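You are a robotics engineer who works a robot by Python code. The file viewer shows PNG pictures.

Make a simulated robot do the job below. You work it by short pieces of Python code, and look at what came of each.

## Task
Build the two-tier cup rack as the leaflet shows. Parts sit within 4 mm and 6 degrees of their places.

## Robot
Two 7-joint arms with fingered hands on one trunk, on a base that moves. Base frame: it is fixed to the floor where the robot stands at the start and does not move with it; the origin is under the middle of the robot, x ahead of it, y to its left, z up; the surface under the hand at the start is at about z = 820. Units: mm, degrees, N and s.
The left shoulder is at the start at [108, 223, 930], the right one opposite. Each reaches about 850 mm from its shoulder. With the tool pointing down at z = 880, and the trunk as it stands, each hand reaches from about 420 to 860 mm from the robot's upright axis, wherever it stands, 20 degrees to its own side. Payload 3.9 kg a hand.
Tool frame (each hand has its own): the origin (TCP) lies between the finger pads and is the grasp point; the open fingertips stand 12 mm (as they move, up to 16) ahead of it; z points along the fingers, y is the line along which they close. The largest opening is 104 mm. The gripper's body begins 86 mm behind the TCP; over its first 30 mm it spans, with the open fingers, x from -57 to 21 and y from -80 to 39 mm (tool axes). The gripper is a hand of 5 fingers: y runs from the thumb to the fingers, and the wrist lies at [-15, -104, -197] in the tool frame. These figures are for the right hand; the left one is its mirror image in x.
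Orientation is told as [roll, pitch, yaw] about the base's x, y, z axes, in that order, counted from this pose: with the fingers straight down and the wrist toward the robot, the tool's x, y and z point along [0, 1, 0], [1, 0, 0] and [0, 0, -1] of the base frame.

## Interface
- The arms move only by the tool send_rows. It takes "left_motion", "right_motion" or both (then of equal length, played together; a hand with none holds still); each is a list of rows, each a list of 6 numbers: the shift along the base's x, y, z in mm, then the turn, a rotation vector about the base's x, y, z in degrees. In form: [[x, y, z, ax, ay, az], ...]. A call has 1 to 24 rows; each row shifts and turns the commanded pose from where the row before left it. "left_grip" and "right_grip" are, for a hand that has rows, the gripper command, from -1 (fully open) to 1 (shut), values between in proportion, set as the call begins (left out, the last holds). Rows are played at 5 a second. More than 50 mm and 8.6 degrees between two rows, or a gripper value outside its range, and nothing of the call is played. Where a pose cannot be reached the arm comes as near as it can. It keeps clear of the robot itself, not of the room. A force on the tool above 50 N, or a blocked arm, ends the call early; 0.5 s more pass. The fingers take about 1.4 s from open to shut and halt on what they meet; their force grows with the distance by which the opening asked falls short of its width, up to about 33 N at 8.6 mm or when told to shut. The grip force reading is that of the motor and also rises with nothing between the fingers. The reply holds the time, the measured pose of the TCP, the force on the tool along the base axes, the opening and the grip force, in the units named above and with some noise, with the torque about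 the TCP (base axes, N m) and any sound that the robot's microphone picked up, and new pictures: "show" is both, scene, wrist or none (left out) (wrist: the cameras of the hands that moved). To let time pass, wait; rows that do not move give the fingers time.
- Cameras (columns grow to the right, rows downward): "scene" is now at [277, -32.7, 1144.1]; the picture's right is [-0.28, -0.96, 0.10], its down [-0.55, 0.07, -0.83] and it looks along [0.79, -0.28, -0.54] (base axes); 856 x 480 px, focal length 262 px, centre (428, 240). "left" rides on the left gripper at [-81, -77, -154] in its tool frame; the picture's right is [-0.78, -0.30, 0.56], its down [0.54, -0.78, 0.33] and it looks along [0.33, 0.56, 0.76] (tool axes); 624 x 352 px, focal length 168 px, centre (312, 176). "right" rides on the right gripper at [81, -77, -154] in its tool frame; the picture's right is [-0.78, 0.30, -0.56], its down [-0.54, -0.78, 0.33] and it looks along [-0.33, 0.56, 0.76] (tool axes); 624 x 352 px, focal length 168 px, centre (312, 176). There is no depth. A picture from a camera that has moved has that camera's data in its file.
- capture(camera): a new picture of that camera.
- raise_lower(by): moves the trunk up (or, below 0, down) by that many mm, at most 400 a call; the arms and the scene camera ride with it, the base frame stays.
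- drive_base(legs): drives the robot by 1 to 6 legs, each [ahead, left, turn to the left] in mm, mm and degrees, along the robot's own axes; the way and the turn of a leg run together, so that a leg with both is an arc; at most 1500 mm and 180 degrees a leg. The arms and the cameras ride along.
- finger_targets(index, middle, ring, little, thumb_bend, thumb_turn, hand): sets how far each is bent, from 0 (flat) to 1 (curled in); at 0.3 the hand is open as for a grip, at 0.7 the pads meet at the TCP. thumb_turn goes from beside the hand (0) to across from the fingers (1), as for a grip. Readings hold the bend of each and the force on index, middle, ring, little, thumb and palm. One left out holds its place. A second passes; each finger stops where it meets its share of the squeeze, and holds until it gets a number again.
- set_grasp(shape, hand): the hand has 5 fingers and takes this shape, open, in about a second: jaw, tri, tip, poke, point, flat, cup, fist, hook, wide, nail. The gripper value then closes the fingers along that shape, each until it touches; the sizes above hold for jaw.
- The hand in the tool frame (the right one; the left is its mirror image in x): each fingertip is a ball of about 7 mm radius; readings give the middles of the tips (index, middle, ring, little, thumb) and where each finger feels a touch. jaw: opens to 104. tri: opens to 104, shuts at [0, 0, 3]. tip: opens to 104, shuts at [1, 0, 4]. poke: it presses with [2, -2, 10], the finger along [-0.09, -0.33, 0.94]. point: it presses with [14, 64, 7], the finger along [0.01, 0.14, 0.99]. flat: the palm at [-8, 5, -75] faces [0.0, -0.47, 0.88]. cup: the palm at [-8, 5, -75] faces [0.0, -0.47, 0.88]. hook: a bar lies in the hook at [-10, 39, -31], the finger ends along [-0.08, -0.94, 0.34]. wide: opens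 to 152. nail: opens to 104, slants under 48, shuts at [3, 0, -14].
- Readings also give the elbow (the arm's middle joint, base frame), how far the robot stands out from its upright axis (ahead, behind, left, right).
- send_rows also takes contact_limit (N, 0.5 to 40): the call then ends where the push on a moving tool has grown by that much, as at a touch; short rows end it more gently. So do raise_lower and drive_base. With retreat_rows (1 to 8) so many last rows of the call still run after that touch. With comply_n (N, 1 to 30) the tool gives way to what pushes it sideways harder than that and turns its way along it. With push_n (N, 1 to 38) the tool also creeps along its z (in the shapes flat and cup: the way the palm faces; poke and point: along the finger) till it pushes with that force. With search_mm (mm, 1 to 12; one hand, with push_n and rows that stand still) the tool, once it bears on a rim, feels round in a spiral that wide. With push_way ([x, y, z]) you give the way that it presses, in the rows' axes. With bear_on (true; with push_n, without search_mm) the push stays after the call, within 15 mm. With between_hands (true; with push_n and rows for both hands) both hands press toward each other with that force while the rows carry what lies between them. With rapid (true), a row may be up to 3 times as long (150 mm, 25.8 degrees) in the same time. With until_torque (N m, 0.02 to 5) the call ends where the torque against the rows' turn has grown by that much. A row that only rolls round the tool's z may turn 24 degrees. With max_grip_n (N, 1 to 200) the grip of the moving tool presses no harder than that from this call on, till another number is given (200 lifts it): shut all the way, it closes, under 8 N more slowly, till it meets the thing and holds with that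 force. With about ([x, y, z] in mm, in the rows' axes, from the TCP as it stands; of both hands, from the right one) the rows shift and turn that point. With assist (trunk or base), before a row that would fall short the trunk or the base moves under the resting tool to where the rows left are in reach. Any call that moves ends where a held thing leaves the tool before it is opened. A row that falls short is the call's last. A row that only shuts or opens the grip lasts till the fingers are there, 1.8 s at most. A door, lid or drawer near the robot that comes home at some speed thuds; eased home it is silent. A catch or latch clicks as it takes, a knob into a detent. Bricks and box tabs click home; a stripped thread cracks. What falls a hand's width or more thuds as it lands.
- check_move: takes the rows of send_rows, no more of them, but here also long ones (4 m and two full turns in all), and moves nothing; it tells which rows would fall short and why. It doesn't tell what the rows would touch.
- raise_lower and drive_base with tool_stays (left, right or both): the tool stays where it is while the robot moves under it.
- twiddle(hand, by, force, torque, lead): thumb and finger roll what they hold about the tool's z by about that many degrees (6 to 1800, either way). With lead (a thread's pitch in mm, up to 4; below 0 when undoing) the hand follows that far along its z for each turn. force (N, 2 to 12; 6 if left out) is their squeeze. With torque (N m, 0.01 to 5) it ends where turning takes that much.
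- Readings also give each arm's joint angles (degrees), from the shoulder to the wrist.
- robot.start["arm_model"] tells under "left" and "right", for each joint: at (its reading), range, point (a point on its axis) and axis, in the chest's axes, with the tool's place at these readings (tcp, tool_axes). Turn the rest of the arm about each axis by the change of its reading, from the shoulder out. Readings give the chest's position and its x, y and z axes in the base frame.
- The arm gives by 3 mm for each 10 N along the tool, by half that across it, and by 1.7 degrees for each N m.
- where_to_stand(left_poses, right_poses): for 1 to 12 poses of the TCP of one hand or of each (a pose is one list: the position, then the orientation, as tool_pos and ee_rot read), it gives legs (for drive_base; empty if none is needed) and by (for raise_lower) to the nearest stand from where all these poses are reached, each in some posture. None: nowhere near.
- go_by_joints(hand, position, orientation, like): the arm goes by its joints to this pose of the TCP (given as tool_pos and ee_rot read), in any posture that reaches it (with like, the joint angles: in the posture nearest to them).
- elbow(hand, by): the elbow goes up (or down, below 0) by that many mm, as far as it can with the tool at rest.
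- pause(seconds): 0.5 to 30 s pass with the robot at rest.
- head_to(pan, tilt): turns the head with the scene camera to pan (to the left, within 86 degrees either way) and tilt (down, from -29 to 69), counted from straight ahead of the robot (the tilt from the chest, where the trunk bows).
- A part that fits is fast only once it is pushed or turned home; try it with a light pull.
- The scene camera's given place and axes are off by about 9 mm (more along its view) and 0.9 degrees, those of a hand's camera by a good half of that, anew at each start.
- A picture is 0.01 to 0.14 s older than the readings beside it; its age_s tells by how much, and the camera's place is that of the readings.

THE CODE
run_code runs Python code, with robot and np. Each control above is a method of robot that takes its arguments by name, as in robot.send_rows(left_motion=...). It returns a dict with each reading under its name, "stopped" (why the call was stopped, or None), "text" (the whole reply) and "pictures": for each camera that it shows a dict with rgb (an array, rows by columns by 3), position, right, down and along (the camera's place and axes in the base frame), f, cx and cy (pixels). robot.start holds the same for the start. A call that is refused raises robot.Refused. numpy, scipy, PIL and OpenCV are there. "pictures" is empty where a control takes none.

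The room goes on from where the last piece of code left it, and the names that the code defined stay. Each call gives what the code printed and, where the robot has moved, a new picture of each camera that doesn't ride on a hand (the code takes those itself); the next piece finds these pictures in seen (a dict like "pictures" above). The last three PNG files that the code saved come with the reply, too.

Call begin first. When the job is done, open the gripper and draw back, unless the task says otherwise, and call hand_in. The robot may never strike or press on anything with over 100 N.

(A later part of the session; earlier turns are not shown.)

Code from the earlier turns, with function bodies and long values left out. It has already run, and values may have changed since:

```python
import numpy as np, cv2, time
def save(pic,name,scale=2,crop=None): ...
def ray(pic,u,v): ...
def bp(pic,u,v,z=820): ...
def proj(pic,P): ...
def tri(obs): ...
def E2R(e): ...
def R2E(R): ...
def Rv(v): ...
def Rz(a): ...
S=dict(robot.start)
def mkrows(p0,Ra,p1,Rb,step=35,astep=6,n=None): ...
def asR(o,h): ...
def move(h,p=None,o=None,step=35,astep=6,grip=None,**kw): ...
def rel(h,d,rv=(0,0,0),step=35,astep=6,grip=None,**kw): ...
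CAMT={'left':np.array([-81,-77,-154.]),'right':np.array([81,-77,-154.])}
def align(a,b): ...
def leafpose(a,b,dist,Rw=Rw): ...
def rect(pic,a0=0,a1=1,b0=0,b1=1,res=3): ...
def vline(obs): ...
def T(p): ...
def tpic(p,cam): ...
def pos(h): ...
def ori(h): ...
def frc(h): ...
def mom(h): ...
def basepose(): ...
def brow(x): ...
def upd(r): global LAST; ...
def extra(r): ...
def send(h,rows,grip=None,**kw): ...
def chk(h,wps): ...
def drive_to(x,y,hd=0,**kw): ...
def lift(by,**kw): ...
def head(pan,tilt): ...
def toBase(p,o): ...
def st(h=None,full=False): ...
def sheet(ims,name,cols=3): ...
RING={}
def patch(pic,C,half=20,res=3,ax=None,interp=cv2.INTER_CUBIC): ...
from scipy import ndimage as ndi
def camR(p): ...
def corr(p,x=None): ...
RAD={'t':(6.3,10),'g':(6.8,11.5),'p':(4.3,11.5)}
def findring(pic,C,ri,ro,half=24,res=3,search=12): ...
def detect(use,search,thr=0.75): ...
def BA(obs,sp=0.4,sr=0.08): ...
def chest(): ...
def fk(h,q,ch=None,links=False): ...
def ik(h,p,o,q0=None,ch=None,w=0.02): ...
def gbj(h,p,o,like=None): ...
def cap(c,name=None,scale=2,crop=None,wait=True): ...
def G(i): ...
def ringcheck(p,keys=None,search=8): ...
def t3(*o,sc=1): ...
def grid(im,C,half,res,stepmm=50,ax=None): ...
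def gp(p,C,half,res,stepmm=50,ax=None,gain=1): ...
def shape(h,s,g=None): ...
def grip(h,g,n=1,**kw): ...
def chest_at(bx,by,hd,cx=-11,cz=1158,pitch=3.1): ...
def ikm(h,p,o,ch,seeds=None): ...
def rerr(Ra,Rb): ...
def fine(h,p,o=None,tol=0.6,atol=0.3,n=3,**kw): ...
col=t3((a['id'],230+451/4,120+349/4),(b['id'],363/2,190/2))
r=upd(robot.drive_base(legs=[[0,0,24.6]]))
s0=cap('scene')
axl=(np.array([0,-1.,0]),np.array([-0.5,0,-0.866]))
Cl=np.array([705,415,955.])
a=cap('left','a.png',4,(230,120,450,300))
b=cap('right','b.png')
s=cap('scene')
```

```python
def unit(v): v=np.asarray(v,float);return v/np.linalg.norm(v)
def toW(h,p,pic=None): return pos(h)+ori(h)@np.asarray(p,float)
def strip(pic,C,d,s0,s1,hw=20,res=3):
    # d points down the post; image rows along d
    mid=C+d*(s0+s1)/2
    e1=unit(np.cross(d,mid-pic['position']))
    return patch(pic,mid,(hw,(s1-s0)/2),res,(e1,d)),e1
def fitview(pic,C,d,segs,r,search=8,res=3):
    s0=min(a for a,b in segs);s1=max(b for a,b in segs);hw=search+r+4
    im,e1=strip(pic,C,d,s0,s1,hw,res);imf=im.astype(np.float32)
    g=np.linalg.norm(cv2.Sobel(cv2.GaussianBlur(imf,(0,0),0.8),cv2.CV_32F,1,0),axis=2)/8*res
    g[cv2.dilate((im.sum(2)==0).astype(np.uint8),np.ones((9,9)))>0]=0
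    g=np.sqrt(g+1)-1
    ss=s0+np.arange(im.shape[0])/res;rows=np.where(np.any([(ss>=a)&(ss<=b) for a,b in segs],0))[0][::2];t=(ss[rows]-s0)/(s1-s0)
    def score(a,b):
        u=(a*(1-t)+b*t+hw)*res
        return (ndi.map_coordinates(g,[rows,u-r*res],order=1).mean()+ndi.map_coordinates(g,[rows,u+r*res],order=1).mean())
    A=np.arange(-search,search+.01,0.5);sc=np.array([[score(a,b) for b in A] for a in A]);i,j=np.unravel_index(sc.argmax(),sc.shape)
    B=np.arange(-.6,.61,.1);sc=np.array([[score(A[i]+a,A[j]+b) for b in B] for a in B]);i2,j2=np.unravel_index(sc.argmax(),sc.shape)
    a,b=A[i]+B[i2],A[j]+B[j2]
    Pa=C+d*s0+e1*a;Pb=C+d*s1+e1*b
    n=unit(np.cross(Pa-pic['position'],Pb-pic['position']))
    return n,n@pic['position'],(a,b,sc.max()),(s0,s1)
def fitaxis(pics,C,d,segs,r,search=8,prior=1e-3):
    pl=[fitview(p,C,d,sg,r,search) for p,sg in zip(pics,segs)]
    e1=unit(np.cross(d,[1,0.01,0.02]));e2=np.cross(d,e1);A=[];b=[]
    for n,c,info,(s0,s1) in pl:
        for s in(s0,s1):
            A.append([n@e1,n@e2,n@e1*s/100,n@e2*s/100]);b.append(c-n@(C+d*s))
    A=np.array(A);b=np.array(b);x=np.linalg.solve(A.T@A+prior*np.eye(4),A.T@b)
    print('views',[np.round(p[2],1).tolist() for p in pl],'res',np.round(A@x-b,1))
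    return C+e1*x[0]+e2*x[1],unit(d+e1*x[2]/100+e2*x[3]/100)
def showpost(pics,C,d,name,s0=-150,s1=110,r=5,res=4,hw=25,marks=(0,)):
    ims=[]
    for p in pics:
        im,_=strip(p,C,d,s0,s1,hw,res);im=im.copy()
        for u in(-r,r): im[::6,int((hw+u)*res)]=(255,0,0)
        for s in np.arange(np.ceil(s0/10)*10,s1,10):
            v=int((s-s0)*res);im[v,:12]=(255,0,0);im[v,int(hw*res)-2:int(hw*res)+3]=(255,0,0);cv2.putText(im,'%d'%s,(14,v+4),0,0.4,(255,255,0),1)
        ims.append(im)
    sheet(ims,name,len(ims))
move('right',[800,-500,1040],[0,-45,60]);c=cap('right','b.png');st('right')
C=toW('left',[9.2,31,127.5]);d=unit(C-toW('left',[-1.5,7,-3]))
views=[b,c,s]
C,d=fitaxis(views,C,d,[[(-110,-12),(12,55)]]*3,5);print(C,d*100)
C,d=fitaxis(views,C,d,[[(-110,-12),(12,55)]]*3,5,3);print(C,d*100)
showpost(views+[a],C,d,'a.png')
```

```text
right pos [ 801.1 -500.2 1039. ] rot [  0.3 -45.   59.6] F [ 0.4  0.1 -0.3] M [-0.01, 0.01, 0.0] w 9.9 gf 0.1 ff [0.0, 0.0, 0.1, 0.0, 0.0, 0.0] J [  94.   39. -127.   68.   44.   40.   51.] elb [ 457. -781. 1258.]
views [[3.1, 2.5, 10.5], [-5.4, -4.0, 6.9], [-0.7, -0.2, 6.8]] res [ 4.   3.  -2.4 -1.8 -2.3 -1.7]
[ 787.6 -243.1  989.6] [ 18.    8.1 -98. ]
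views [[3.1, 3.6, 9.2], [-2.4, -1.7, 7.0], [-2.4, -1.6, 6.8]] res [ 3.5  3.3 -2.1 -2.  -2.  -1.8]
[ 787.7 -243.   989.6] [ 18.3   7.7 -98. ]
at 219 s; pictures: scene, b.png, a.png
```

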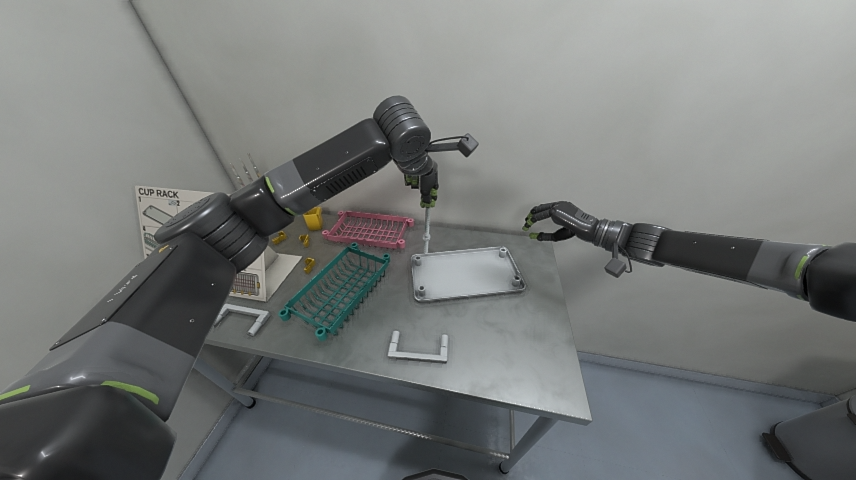

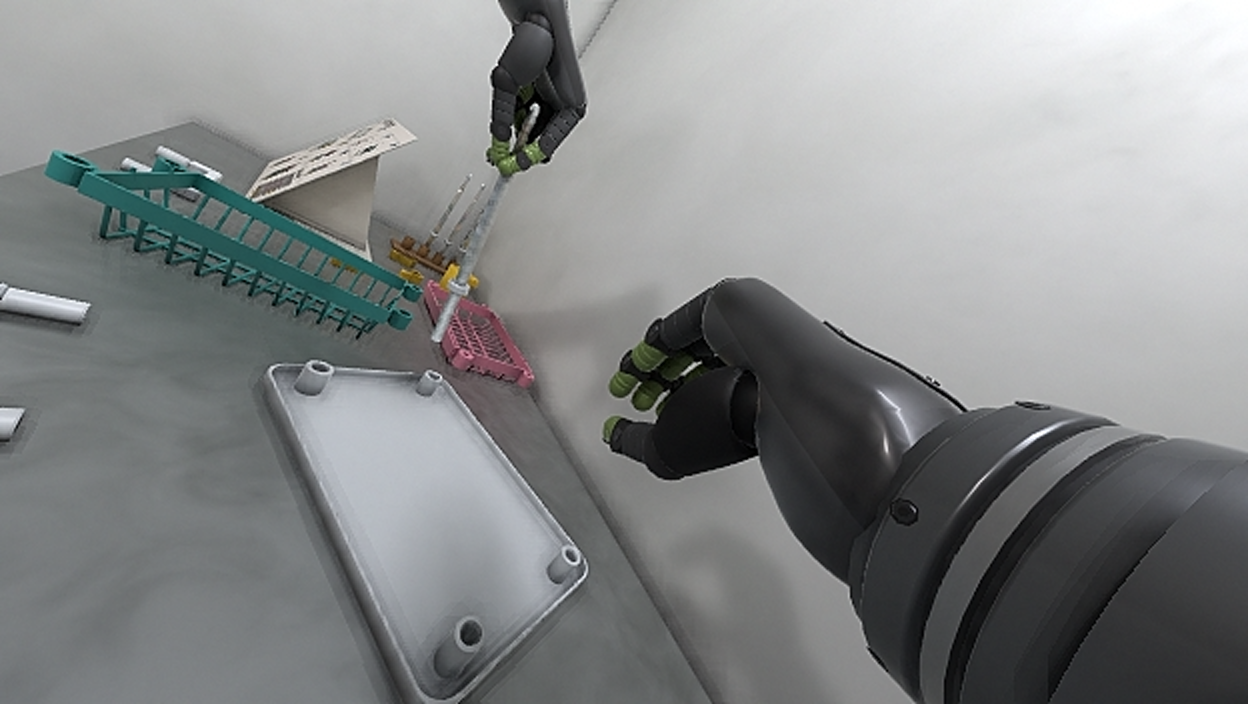

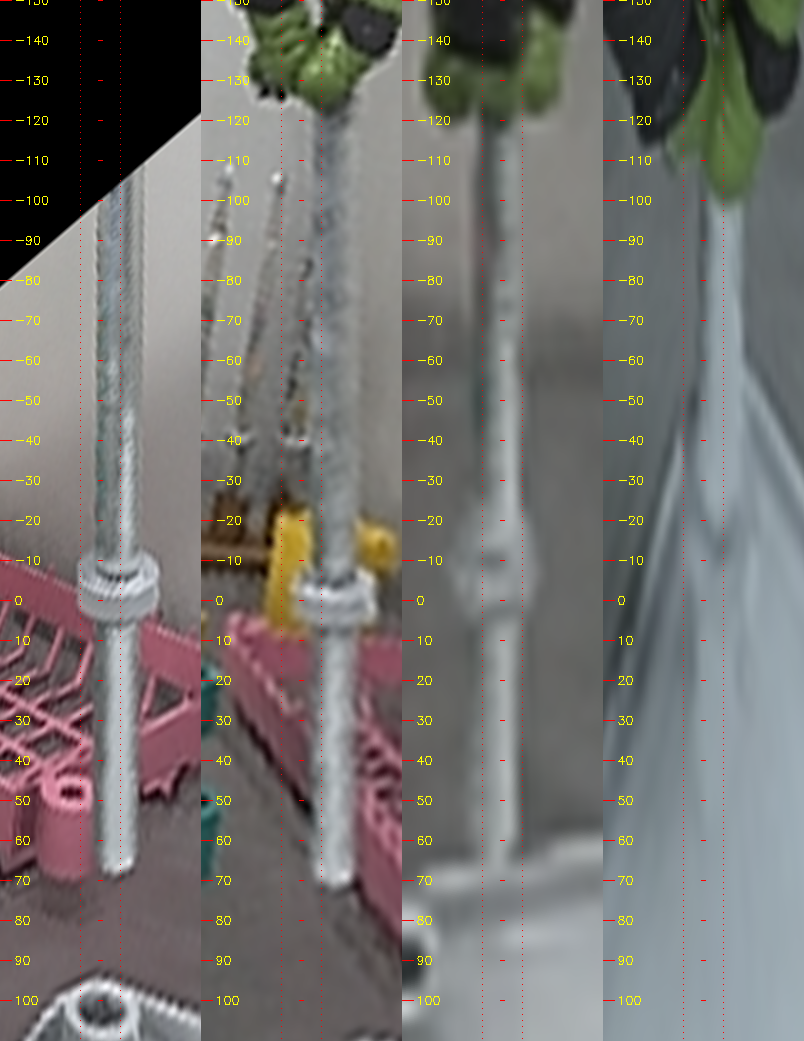

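```python
def fitview(pic,C,d,segs,r,search=8,res=3):
    s0=min(a for a,b in segs);s1=max(b for a,b in segs);hw=search+r+4
    im,e1=strip(pic,C,d,s0,s1,hw,res);imf=im.astype(np.float32)
    gx=cv2.Sobel(cv2.GaussianBlur(imf,(0,0),0.8),cv2.CV_32F,1,0)/8*res
    g=np.linalg.norm(gx,axis=2)
    g[cv2.dilate((im.sum(2)==0).astype(np.uint8),np.ones((9,9)))>0]=0
    ss=s0+np.arange(im.shape[0])/res;rows=np.where(np.any([(ss>=a)&(ss<=b) for a,b in segs],0))[0][::2];t=(ss[rows]-s0)/(s1-s0)
    g=np.log1p(g/4)
    def score(a,b):
        u=(a*(1-t)+b*t+hw)*res
        l=ndi.map_coordinates(g,[rows,u-r*res],order=1);rr=ndi.map_coordinates(g,[rows,u+r*res],order=1)
        return np.mean(l*rr)
    A=np.arange(-search,search+.01,0.5);sc=np.array([[score(a,b) for b in A] for a in A]);i,j=np.unravel_index(sc.argmax(),sc.shape)
    B=np.arange(-.6,.61,.1);sc=np.array([[score(A[i]+a,A[j]+b) for b in B] for a in B]);i2,j2=np.unravel_index(sc.argmax(),sc.shape)
    a,b=A[i]+B[i2],A[j]+B[j2]
    Pa=C+d*s0+e1*a;Pb=C+d*s1+e1*b
    n=unit(np.cross(Pa-pic['position'],Pb-pic['position']))
    return n,n@pic['position'],(a,b,sc.max()),(s0,s1)
C=toW('left',[9.2,31,127.5]);d=unit(C-toW('left',[-1.5,7,-3]))
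for r_ in(4.5,5,5.5,6): fitaxis(views,C,d,[[(-110,-12),(12,62)]]*3,r_,6)
C,d=fitaxis(views,C,d,[[(-110,-12),(12,62)]]*3,5,6);print(C,d*100)
C,d=fitaxis(views,C,d,[[(-110,-12),(12,62)]]*3,5,2);print(C,d*100)
showpost(views+[a],C,d,'a.png')
ringcheck(b,['tFL','tBL','tFR','tBR']);ringcheck(c,['tFL','tBL','tFR','tBR']);ringcheck(a,['tFL','tBL','tFR','tBR']);ringcheck(s,['tFL','tBL','tFR','tBR'])
sheet([gp(b,RING['tFL'],20,10,5),gp(c,RING['tFR'],20,10,5),gp(G(23),RING['tFL'],20,10,5)],'b.png')
```

```text
views [[2.3, 2.4, 5.7], [3.8, 6.6, 2.9], [3.0, -0.7, 2.7]] res [-1.  -0.9  0.7  0.6  0.5  0.5]
views [[3.4, 2.2, 4.7], [3.4, 6.6, 2.7], [-1.9, 0.1, 2.5]] res [ 1.4 -1.1 -0.9  0.7 -0.8  0.6]
views [[3.9, 3.1, 4.7], [5.6, 6.3, 2.9], [-0.0, -0.0, 2.7]] res [ 0.3 -0.5 -0.2  0.3 -0.1  0.3]
views [[3.9, 3.4, 5.4], [5.6, 6.3, 2.8], [-0.3, 0.2, 2.6]] res [ 0.4 -0.4 -0.2  0.2 -0.2  0.2]
views [[3.4, 2.2, 4.7], [3.4, 6.6, 2.7], [-1.9, 0.1, 2.5]] res [ 1.4 -1.1 -0.9  0.7 -0.8  0.6]
[ 796.9 -239.3  991.6] [ 18.4   7.7 -98. ]
views [[0.5, -0.7, 4.9], [-1.4, 1.1, 2.7], [-0.4, 0.5, 2.3]] res [ 0.9 -1.  -0.6  0.6 -0.5  0.5]
[ 796.9 -239.3  991.6] [ 19.3   8.  -97.8]
{'tFL': [1.4, 0.1], 'tBL': [1.8, 0.7], 'tFR': [2.0, -0.3], 'tBR': [2.6, -0.2]}
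{'tFL': [1.3, 2.1], 'tBL': [2.4, 1.0], 'tFR': [0.8, 1.1], 'tBR': [1.7, 0.8]}
{'tFL': [0.4, 1.4], 'tFR': [0.3, 2.3], 'tBR': [-0.1, 2.4]}
{'tFL': [0.9, 0.1], 'tBL': [0.4, -0.2], 'tFR': [1.1, 0.4], 'tBR': [0.9, 0.7]}
at 219 s; pictures: a.png, b.png
```

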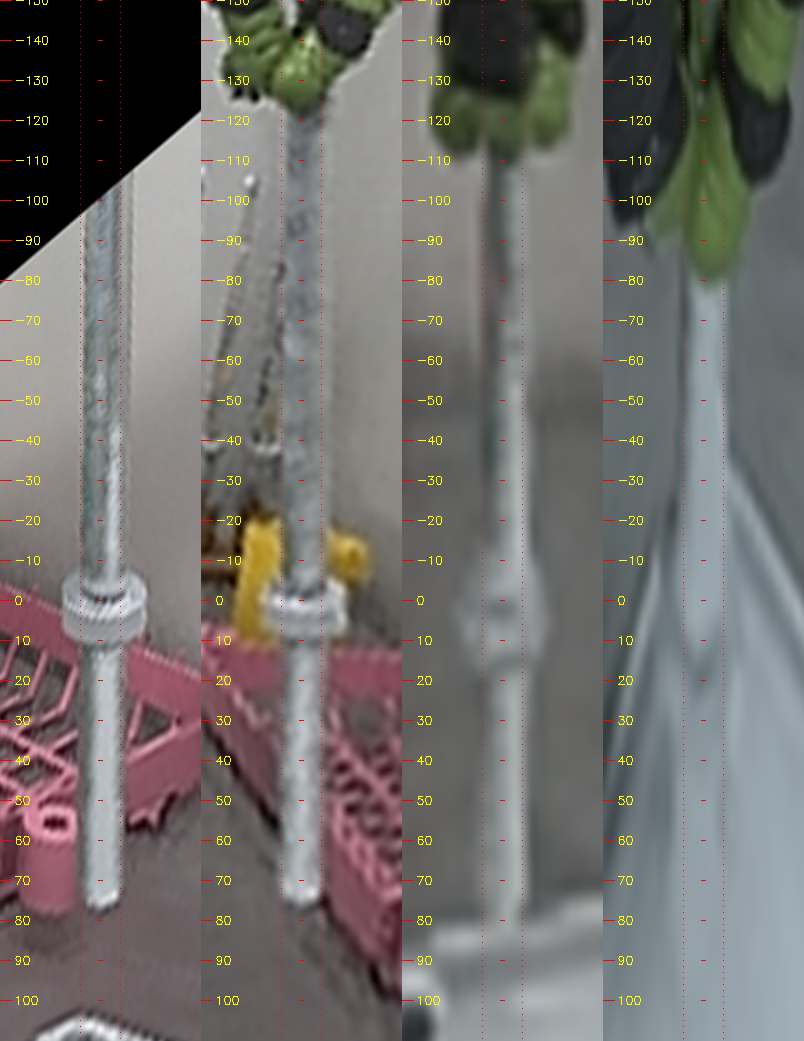

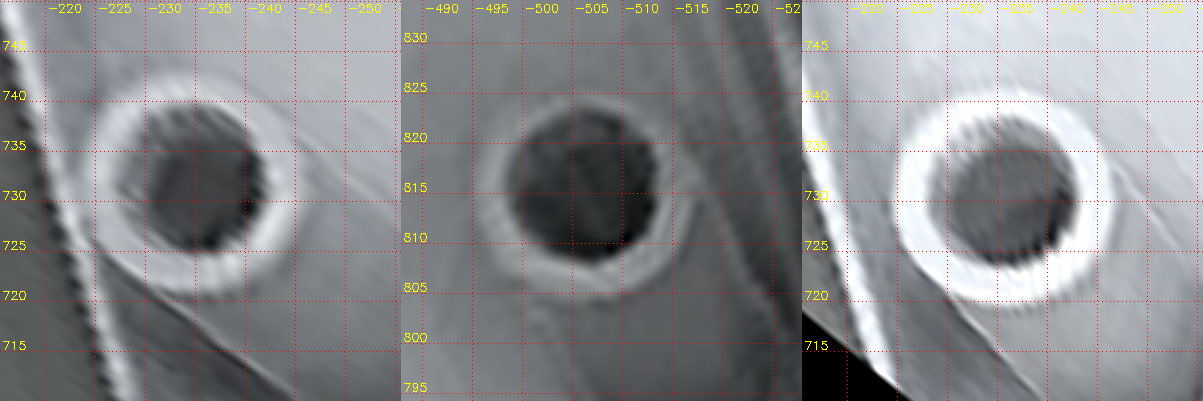

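```python
C,d=fitaxis(views,C,d,[[(-110,-12),(12,62)]]*3,5.8,3);print(C,d*100)
HP={}
def setheld(h,C,d): HP['C']=ori(h).T@(C-pos(h));HP['d']=ori(h).T@d;print('in tool',HP['C'],HP['d']*100)
def held(h): return pos(h)+ori(h)@HP['C'],ori(h)@HP['d']
setheld('left',C,d)
TIP=75
def postpose(h,tip,yaw=None):
    Rn=ori(h) if yaw is None else E2R([0,0,yaw])
    Rt=align(Rn@HP['d'],np.array([0,0,-1.]))@Rn
    return np.asarray(tip,float)-Rt@(HP['C']+HP['d']*TIP),Rt
sock=RING['tFL']+[1,1,0]
p,Rt=postpose('left',sock+[0,0,25],0);print(p,R2E(Rt))
chk('left',[(p,Rt),(p-[0,0,55],Rt)])
print(ik('left',p,Rt))
```

```text
views [[2.4, -0.4, 5.3], [2.1, -0.2, 2.9], [0.8, 0.7, 2.5]] res [ 0.4 -0.4 -0.2  0.2 -0.2  0.2]
[ 797.3 -239.9  991.6] [ 17.6   8.  -98.1]
in tool [ 10.3  37.5 126.2] [ 8.1 18.2 98. ]
[ 717.2 -234.2 1083.2] [-4.7 10.5 -0.4]
every row is in reach
(array([ 78.1,  32.6, -64.1,  90.8,  61. , -89.4,  52.1]), np.float64(0.001426257535781056))
at 219 s; pictures: scene
```

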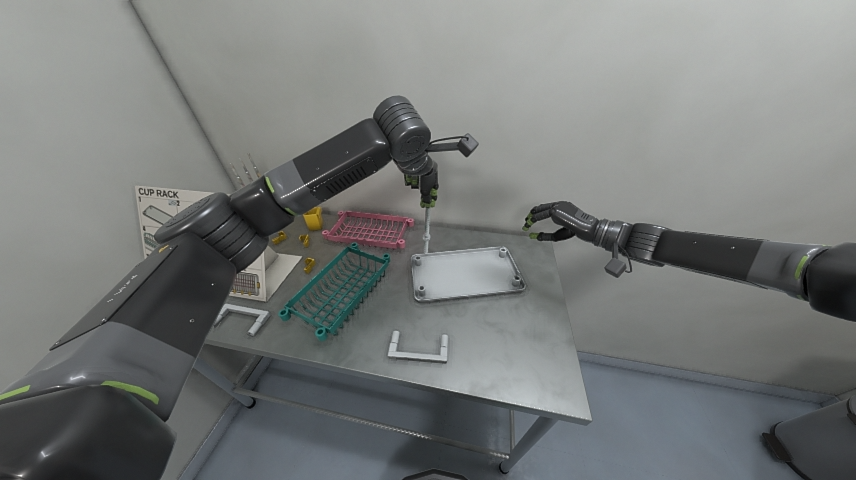

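```python
move('left',p,Rt,step=10,astep=3); p2_,_=postpose('left',sock+[0,0,10],0); move('left',p2_,Rt,step=10); st('left')
def viewpose(tgt,az,dist=170,up=90,pitch=-45,off=25):
    R=E2R([0,pitch,az-off]);cam=np.asarray(tgt,float)+Rz(az)@np.array([-dist,0,up])
    return cam-R@CAMT['right'],R
vp=viewpose(sock+[0,0,30],85);print(vp[0]);chk('right',[vp])
move('right',*vp); st('right'); b=cap('right','b.png')
vp=viewpose(sock+[0,0,30],15);print(vp[0]);chk('right',[vp])
```

```text
left pos [ 717.5 -235.7 1067.7] rot [-4.6 10.6 -0.4] F [ 0.9  0.2 -0.2] M [-0.03, -0.02, 0.01] w 0.0 gf 13.9 ff [14.0, 16.3, 0.1, 0.0, 8.4, 0.0] J [ 77.  33. -65.  92.  60. -88.  53.] elb [ 460.   20. 1194.]
[ 868.1 -302.9  917.4]
right hand would fall short: row 1 (row 1: the arm is stretched; short by 36.0 mm and 0.0 degrees; the last pose is in reach with the trunk moved by -150.0 mm; with assist the robot looks for a place from which the rows are in reach)
  >> right hand out of reach, approached as far as the arm can: row 7 (row 7: joint 4 at its end (1 is at the shoulder); short by 32.0 mm and 0.0 degrees)
right pos [ 859.2 -328.9  934.5] rot [  0.3 -45.   60.3] F [ 0.3  0.9 -0.7] M [-0.01, -0.03, 0.03] w 9.9 gf 0.0 ff [0.0, 0.1, 0.0, 0.0, 0.1, 0.0] J [  68.   -5. -126.    2.   41.   52.   66.] elb [ 483. -543. 1113.]
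[ 713.7 -386.6  917.4]
right hand would fall short: row 1 (row 1: joint 4 at its end (1 is at the shoulder); short by 159.0 mm and 71.0 degrees; another posture of the arm reaches the last pose; with assist the robot looks for a place from which the rows are in reach)
at 225 s; pictures: scene, b.png
```

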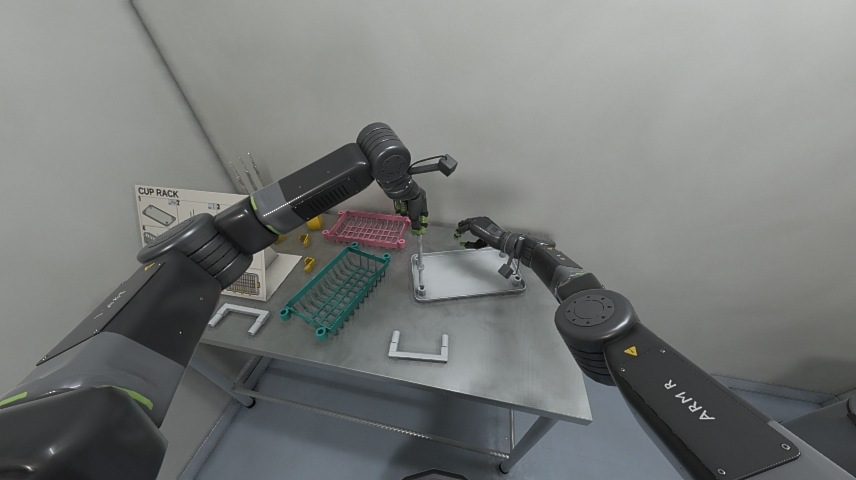

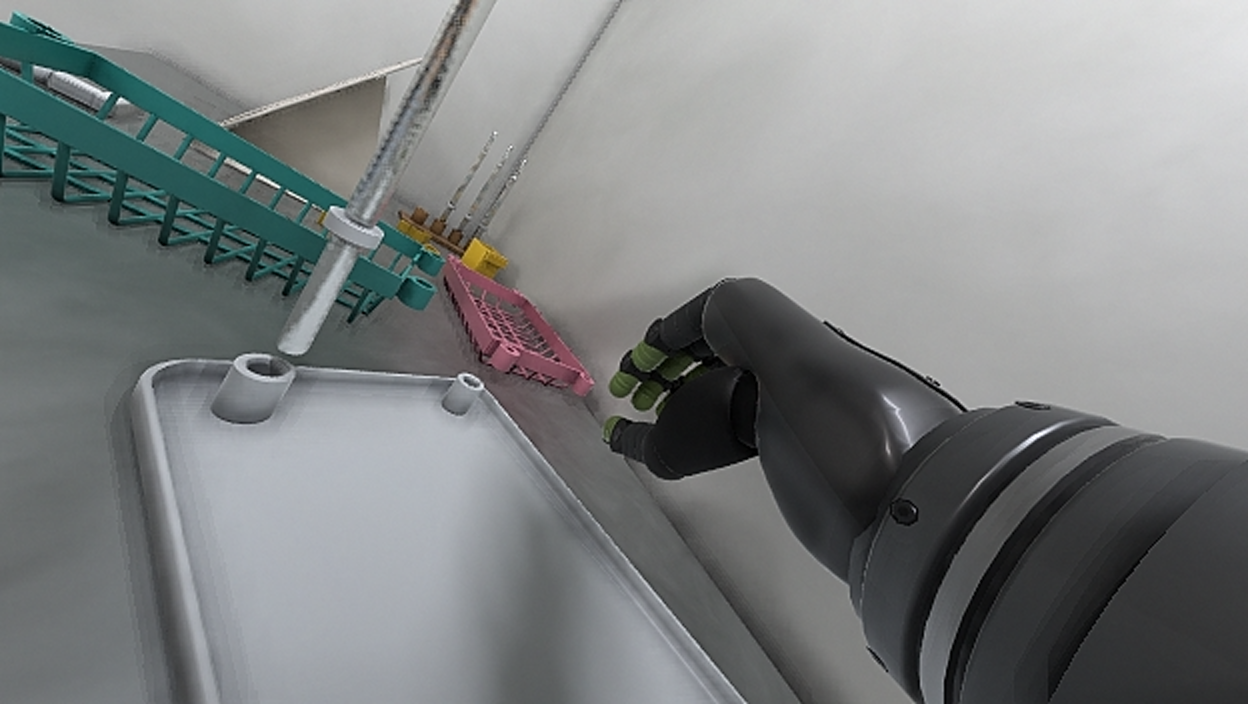

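```python
a=cap('left','b.png',4,(230,120,450,300));s=cap('scene')
def anchor(p,k,search=6):
    # shift camera so that ring k is seen at its stored place
    uv,sc=findring(p,RING[k],*RAD[k[0]],search=search)
    if uv is None or sc<0.6: print('no ring',k,p['cam'],sc);return p
    dd=bp(p,*uv,RING[k][2])-RING[k];print('anchor',p['cam'],k,dd,round(sc,2))
    q=dict(p);q['position']=p['position']-dd;return q
views=[anchor(x,'tFL') for x in(b,s,a)]
C,d=held('left');print(C,d*100,C+d*TIP-RING['tFL'])
C,d=fitaxis(views,C,d,[[(-110,-12),(12,68)],[(-110,-12),(12,68)],[(-70,-20),(25,60)]],5.8,6);print(C,d*100,C+d*TIP-RING['tFL'])
showpost(views,C,d,'a.png',r=6)
```

```text
anchor right tFL [0.4 3.7 0. ] 0.8
anchor scene tFL [1.1 0.3 0. ] 0.82
anchor left tFL [-0.9 -1.5  0. ] 0.89
[ 732.3 -233.8  937.2] [  -0.1    0.1 -100. ] [ 2.2  1.8 10.3]
views [[-1.0, 2.2, 5.3], [0.2, -0.8, 1.9], [-0.5, 0.4, 2.4]] res [ 0.1  0.2  0.1  0.2 -0.2 -0.2]
[ 733.2 -233.   937.2] [   1.9    1.1 -100. ] [ 4.5  3.3 10.3]
at 226 s; pictures: scene, b.png, a.png
```

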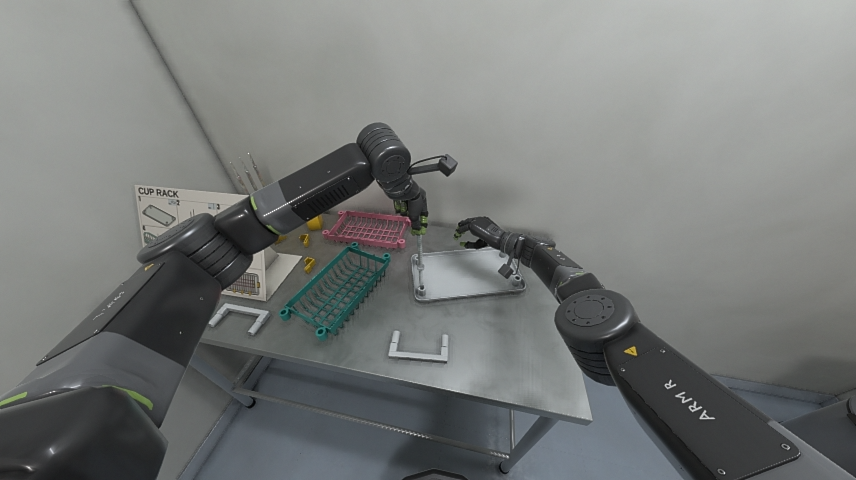

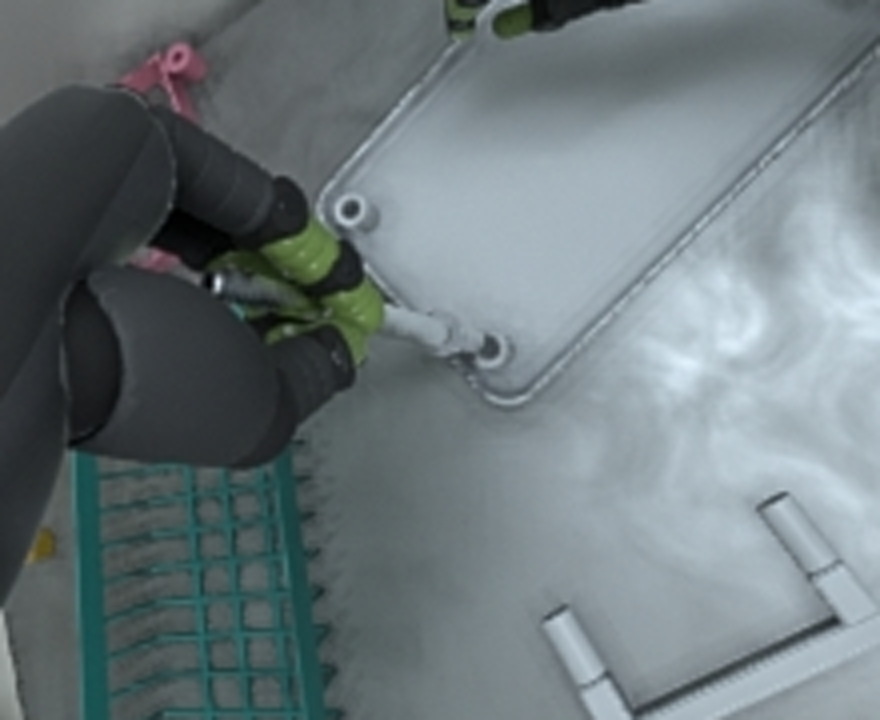

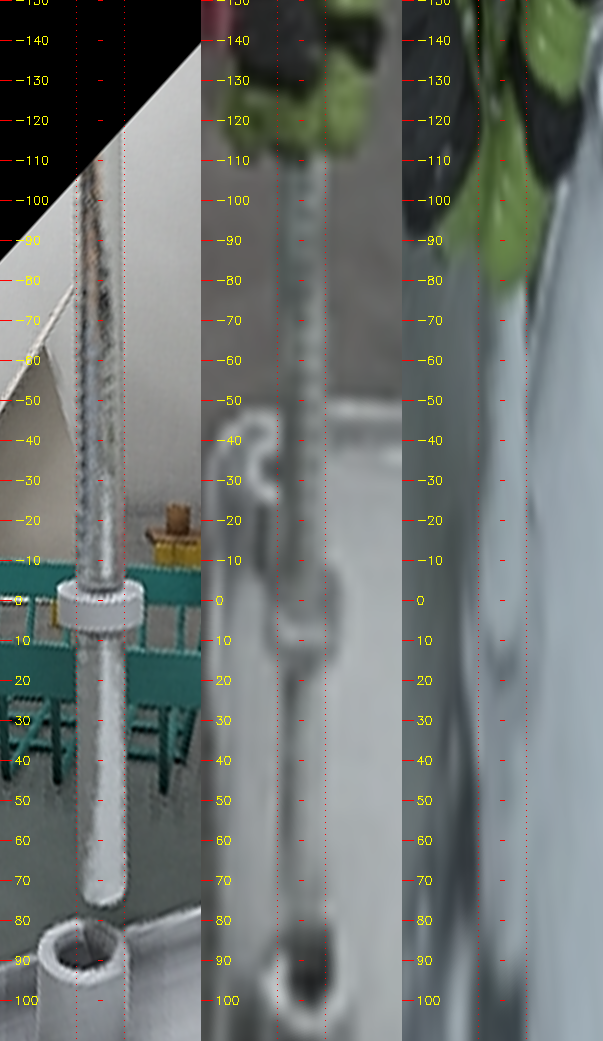

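```python
C=C+np.array([0.4,0,0]);setheld('left',C,d)
p,Rt=postpose('left',RING['tFL']+[0,0,4]);move('left',p,Rt,step=4,astep=1);st('left')
def lookpost(k,search=4,cams=('right','scene','left')):
    V=[anchor(cap(c,wait=(i==0)),k) for i,c in enumerate(cams)]
    C,d=held('left');print('model',C+d*TIP-RING[k],d*100)
    sg={'right':[(-110,-12),(12,68)],'scene':[(-100,-12),(18,66)],'left':[(-70,-20),(25,60)]}
    C,d=fitaxis(V,C,d,[sg[c] for c in cams],5.8,search);print('seen',C+d*TIP-RING[k],d*100)
    showpost(V,C,d,'a.png',r=6,s0=-100)
    return C,d,V
C,d,V=lookpost('tFL')
```

```text
in tool [ 11.1  38.9 125.9] [ 9.2 20.  97.5]
left pos [ 718.4 -236.7 1062.1] rot [-5.4 11.2 -0.6] F [-0.8 -0.3 -0.9] M [0.01, -0.03, 0.02] w 0.0 gf 14.1 ff [14.0, 16.4, 0.1, 0.0, 8.6, 0.1] J [ 76.  33. -65.  91.  61. -87.  53.] elb [ 462.   19. 1191.]
anchor right tFL [0.1 2.7 0. ] 0.71
anchor scene tFL [-1.   0.7  0. ] 0.79
no ring tFL left 0.38804900646209717
model [ 2.4 -2.2  3.8] [   0.6   -0.  -100. ]
views [[-0.9, -0.1, 5.1], [0.6, 0.7, 1.8], [-0.6, -1.3, 1.7]] res [ 0.1  0.6  0.1  0.6 -0.2 -0.9]
seen [ 1.6 -2.4  3.8] [   0.9    0.2 -100. ]
at 228 s; pictures: scene, a.png
```

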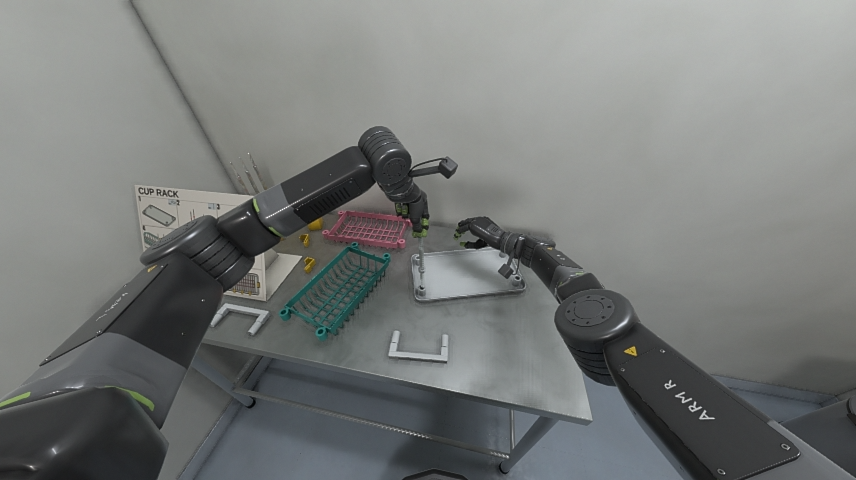

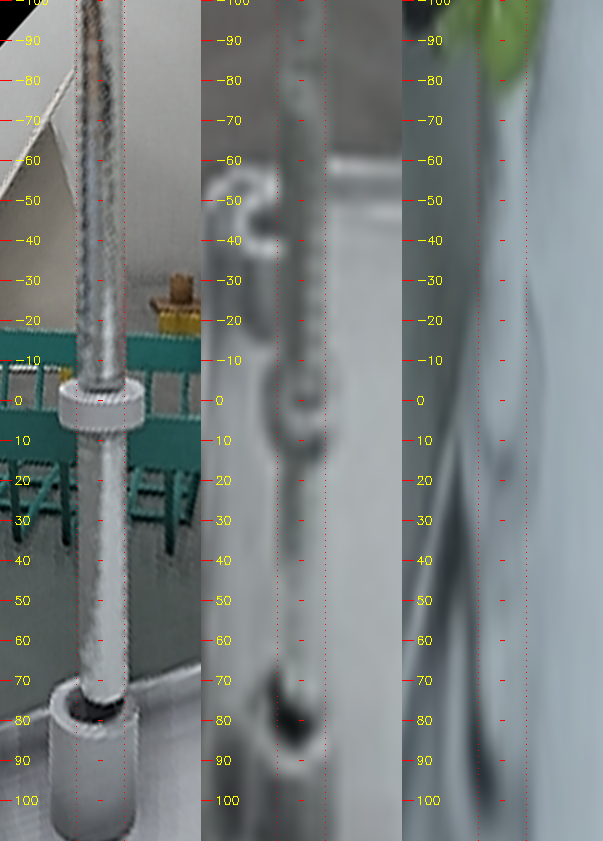

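```python
def tipnow(): 
    C,d=held('left');return C+d*TIP
def servo_tip(target,n=5,tol=0.6):
    for i in range(n):
        e=np.asarray(target)-tipnow()
        if np.linalg.norm(e[:2])<tol and abs(e[2])<1.2: break
        send('left',[np.r_[e*0.8,0,0,0],[0]*6,[0]*6])
    print('servo',i,tipnow()-target)
servo_tip(RING['tFL']+[0,0,3])
C,d,V=lookpost('tFL')
```

```text
servo 4 [ 0.  -0.6 -0.1]
anchor right tFL [0.2 2.5 0. ] 0.69
anchor scene tFL [-1.7  0.1  0. ] 0.62
no ring tFL left 0
model [ 0.2 -0.7  3. ] [   0.6   -0.  -100. ]
views [[-1.3, 0.4, 5.5], [0.3, 0.4, 2.1], [-0.3, -0.2, 2.0]] res [-0.   0.2 -0.   0.2  0.1 -0.4]
seen [ 0.4 -0.8  3. ] [   1.5    0.3 -100. ]
at 232 s; pictures: scene, a.png
```

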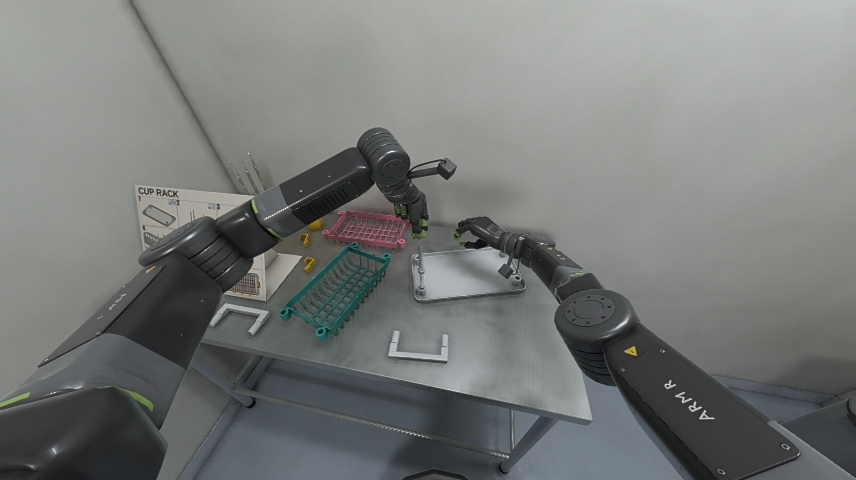

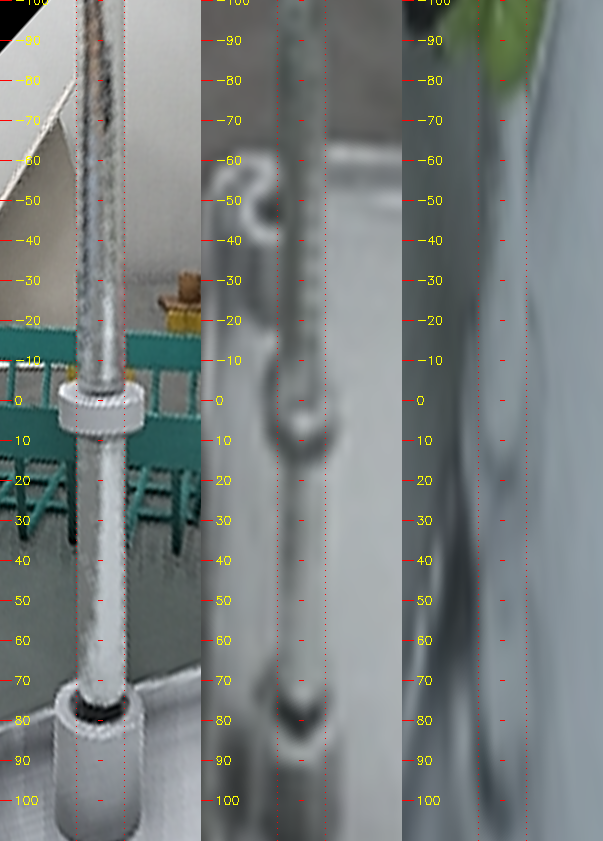

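```python
for i in range(8):
    e=RING['tFL']-tipnow()
    r=send('left',[[e[0]*0.2,e[1]*0.2,-2,0,0,0]]*2,contact_limit=3)
    print(tipnow()-RING['tFL'],frc('left'),S['left_finger forces'])
    if r['stopped']: break
C,d,V=lookpost('tFL'); st('left',True)
```

```text
[ 0.6  0.2 -3.2] [-0.7 -0.4 -0.1] [13.9, 16.4, 0.0, 0.0, 8.5, 0.0]
[ 1.6  0.1 -5.6] [-0.5 -0.5 -0.5] [14.0, 16.4, 0.1, 0.0, 8.5, 0.0]
[  0.5  -0.  -10.5] [ 0.3  0.2 -0.9] [13.9, 16.5, 0.0, 0.0, 8.4, 0.0]
[ -0.2   0.  -13.1] [ 0.3 -0.2 -1.1] [13.9, 16.5, 0.1, 0.0, 8.5, 0.0]
[ -0.2   0.5 -16.8] [ 0.3  0.  -1.4] [14.0, 16.3, 0.0, 0.0, 8.4, 0.1]
[ -1.3  -0.2 -22.2] [-0.1  0.3  0.5] [14.0, 16.4, 0.1, 0.0, 8.4, 0.0]
[  1.    0.1 -25.8] [-0.   0.6 -0.1] [13.9, 16.5, 0.0, 0.0, 8.5, 0.0]
[  0.3   0.1 -28.8] [0.4 0.7 0.7] [14.1, 16.5, 0.1, 0.1, 8.6, 0.0]
no ring tFL right 0.47691938281059265
no ring tFL scene 0.5826970338821411
no ring tFL left 0.4627324342727661
model [  0.2  -0.1 -28.9] [   0.8   -0.  -100. ]
views [[-0.7, 0.1, 5.0], [0.7, -0.8, 2.6], [1.0, -0.0, 1.9]] res [-0.3 -0.2 -0.3 -0.2  0.7  0.2]
seen [  0.6   0.8 -28.9] [   1.3    1.1 -100. ]
left pos [ 715.9 -234.6 1029.5] rot [-5.4 11.1 -0.6] F [ 0.4 -0.3  2.2] M [0.0, -0.01, 0.0] w 0.0 gf 13.7 ff [13.9, 16.5, 0.0, 0.1, 8.7, 0.0] J [ 73.  33. -66.  92.  58. -84.  53.] elb [ 456.   20. 1174.]
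   tips [[-10.8, 5.0, 4.9], [8.8, -1.9, 0.1], [25.7, -3.7, -66.3], [37.1, -5.1, -70.4], [-3.8, -1.1, 0.2]] bend [0.7, 0.73, 1.0, 1.0, 0.72, 1.0] [('left_touch', [[-7.8, 9.3, -4.2], [4.3, 8.4, -4.3], None, None, [-2.1, 2.9, 0.2]])]
at 239 s; pictures: scene, a.png
```

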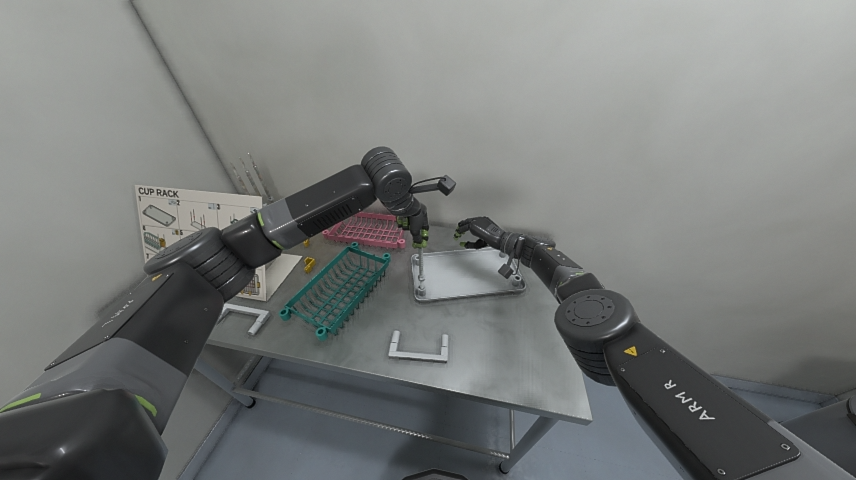

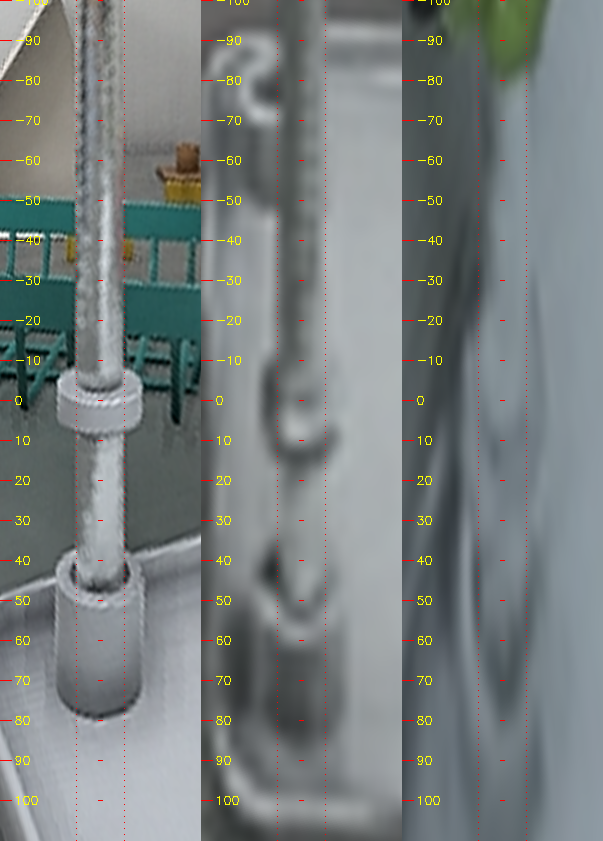

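```python
r=send('left',[[0,0,-1,0,0,0]]*4,contact_limit=6);print(tipnow()-RING['tFL']);st('left')
upd(robot.pause(seconds=0.5));print(S['left_mean force'])
rel('left',[0,0,1.5]);upd(robot.pause(seconds=0.5));print(S['left_mean force'],tipnow()-RING['tFL'])
def ft(h,**kw):
    r=upd(robot.finger_targets(hand=h,**kw));extra(r)
    print(kw,'F',frc(h),'ff',S[h+'_finger forces'],'bend',S[h+'_bend'],'tips',[S[h+'_fingertips'][i] for i in(0,1,4)],S.get(h+'_touch') if h+'_touch' in r else None)
ft('left',thumb_bend=0.66)
ft('left',thumb_bend=0.55)
b=cap('right','b.png')
```

```text
>> heard: snap | stopped in row 4 (left hand): the force on the tool changed by as much as was asked; the commanded pose now lies on the row's line, as far along as the tool got
STOP stopped in row 4 (left hand): the force on the tool changed by as much as was asked; the commanded pose now lies on the row's line, as far along as the tool got
[ -1.3   0.4 -28. ]
left pos [ 714.4 -234.1 1030.4] rot [-5.4 11.1 -0.5] F [-1.7  1.1  2.8] M [-0.03, 0.01, 0.06] w 0.0 gf 20.3 ff [19.3, 15.6, 0.0, 0.0, 14.4, 0.0] J [ 73.  34. -66.  92.  58. -84.  53.] elb [ 456.   20. 1176.]
[-0.08, 0.4, 1.64]
[-0.59, -0.16, -0.45] [ -1.4  -0.7 -27.8]
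{'thumb_bend': 0.66} F [-0.1  0.6  0. ] ff [31.5, 28.0, 0.1, 0.0, 0.0, 0.0] bend [0.71, 0.74, 1.0, 1.0, 0.68, 1.0] tips [[-8.8, 2.0, 3.4], [9.7, -5.5, -0.2], [-1.0, -6.3, 1.0]] [[-5.9, 8.8, -10.6], [3.6, 10.7, -7.0], None, None, None]
{'thumb_bend': 0.55} F [-0.8  0.7 -1. ] ff [17.5, 16.7, 0.0, 0.1, 0.0, 0.0] bend [0.71, 0.74, 1.0, 1.0, 0.58, 1.0] tips [[-9.9, 1.7, 2.9], [10.6, -5.2, -0.1], [2.8, -27.7, 1.7]] [[-6.9, 9.3, -11.6], [3.4, 11.0, -7.8], None, None, None]
at 245 s; pictures: scene, b.png
```

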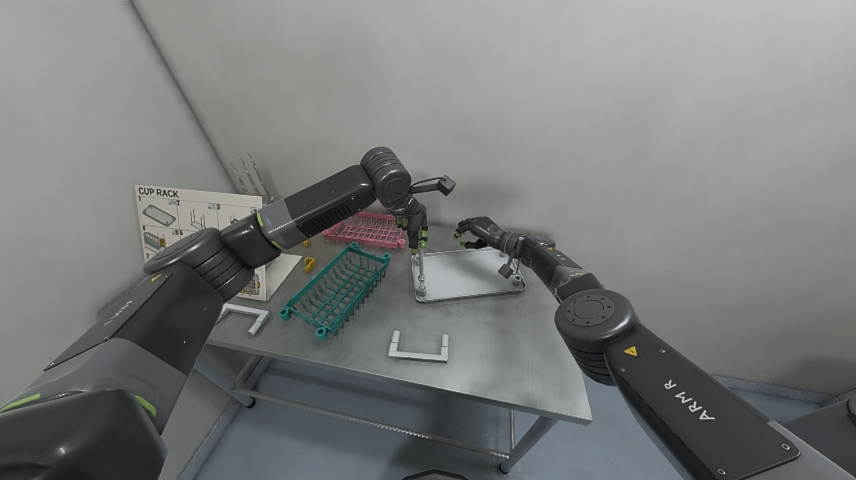

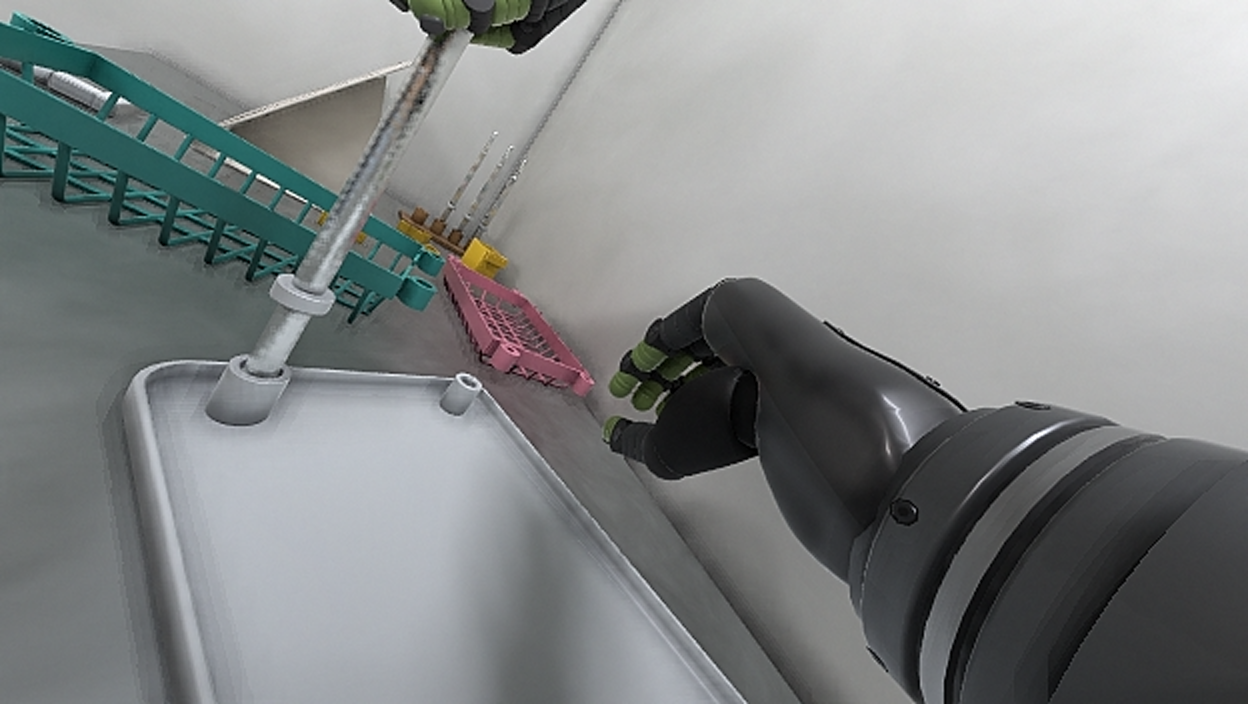

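```python
chk('right',[([810,-420,930],[0,-35,50]),([800,-420,835],[0,-30,45])])
for z in (930,835): print(ik('right',[800,-420,z],[0,-30,45]),ik('right',[800,-420,z],[0,-30,45],[50,30,-60,60,40,-40,10]))
```

```text
every row is in reach
(array([  71. ,    2.9, -135.5,    4. ,   31.9,   58.7,   87.5]), np.float64(71.56149495353358)) (array([ 48. ,  27.2, -54.2,  73.8,  73.3, -25.5, -23.9]), np.float64(0.03475937112022028))
(array([  60.9,    1.9, -129.3,    4. ,   37.8,   49.2,   71.2]), np.float64(43.98487469558126)) (array([ 37.2,  15.1, -37.1,  57.8,  83.7, -28.1, -57.5]), np.float64(0.05610672423044395))
at 245 s; pictures: scene
```

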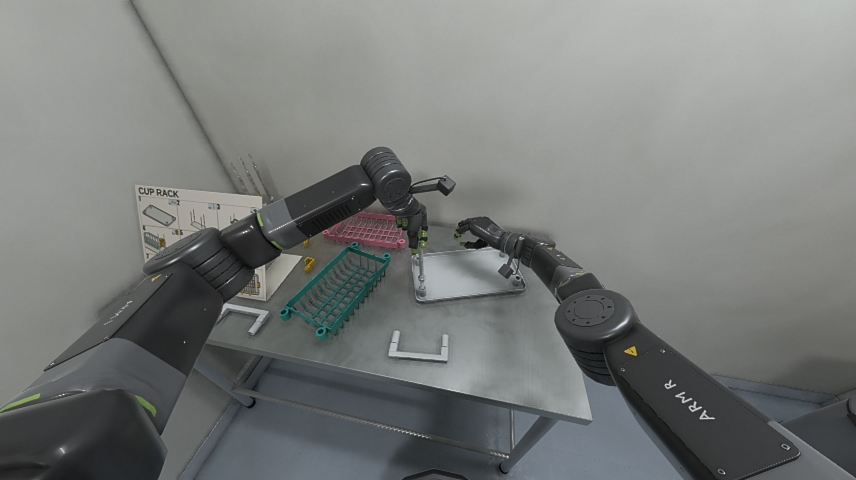

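```python
move('right',[815,-400,935],[0,-30,45],step=15,astep=3);st('right')
move('right',[815,-400,870],[0,-20,35],step=15,astep=3);st('right')
r=rel('right',[0,0,-45],step=3,contact_limit=5);st('right',True)
```

```text
right pos [ 815.7 -399.4  934. ] rot [ -0.1 -30.   44.9] F [-0.  -0.5  0.2] M [-0.06, -0.01, 0.01] w 9.9 gf 0.0 ff [0.1, 0.0, 0.0, 0.1, 0.0, 0.0] J [  76.   28. -104.   69.   47.    0.   38.] elb [ 480. -725. 1173.]
right pos [ 813.7 -400.4  870.8] rot [ -0.1 -19.7  35. ] F [ 0.7 -0.4  0.3] M [0.01, -0.03, 0.02] w 9.9 gf 0.1 ff [0.0, 0.1, 0.0, 0.0, 0.0, 0.0] J [ 67.  23. -93.  65.  41. -17.  39.] elb [ 473. -697. 1130.]
  >> stopped in row 12 (right hand): the force on the tool changed by as much as was asked; the commanded pose now lies on the row's line, as far along as the tool got
STOP stopped in row 12 (right hand): the force on the tool changed by as much as was asked; the commanded pose now lies on the row's line, as far along as the tool got
right pos [ 815.2 -400.3  841.4] rot [ -0.1 -19.6  35.1] F [0.9 0.  2.2] M [0.02, 0.05, 0.01] w 10.5 gf 0.0 ff [0.1, 0.1, 0.0, 0.0, 2.1, 0.1] J [ 64.  20. -93.  60.  41. -13.  38.] elb [ 472. -686. 1114.]
   tips [[5.9, 12.6, 4.3], [-11.1, 12.9, 3.7], [-27.4, 12.9, -0.1], [-42.7, 15.0, -12.0], [0.2, -11.8, 2.1]] bend [0.66, 0.66, 0.66, 0.66, 0.66, 1.0] [('right_touch', [None, None, None, None, [4.0, -16.3, 11.8]])]
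at 252 s; pictures: scene
```

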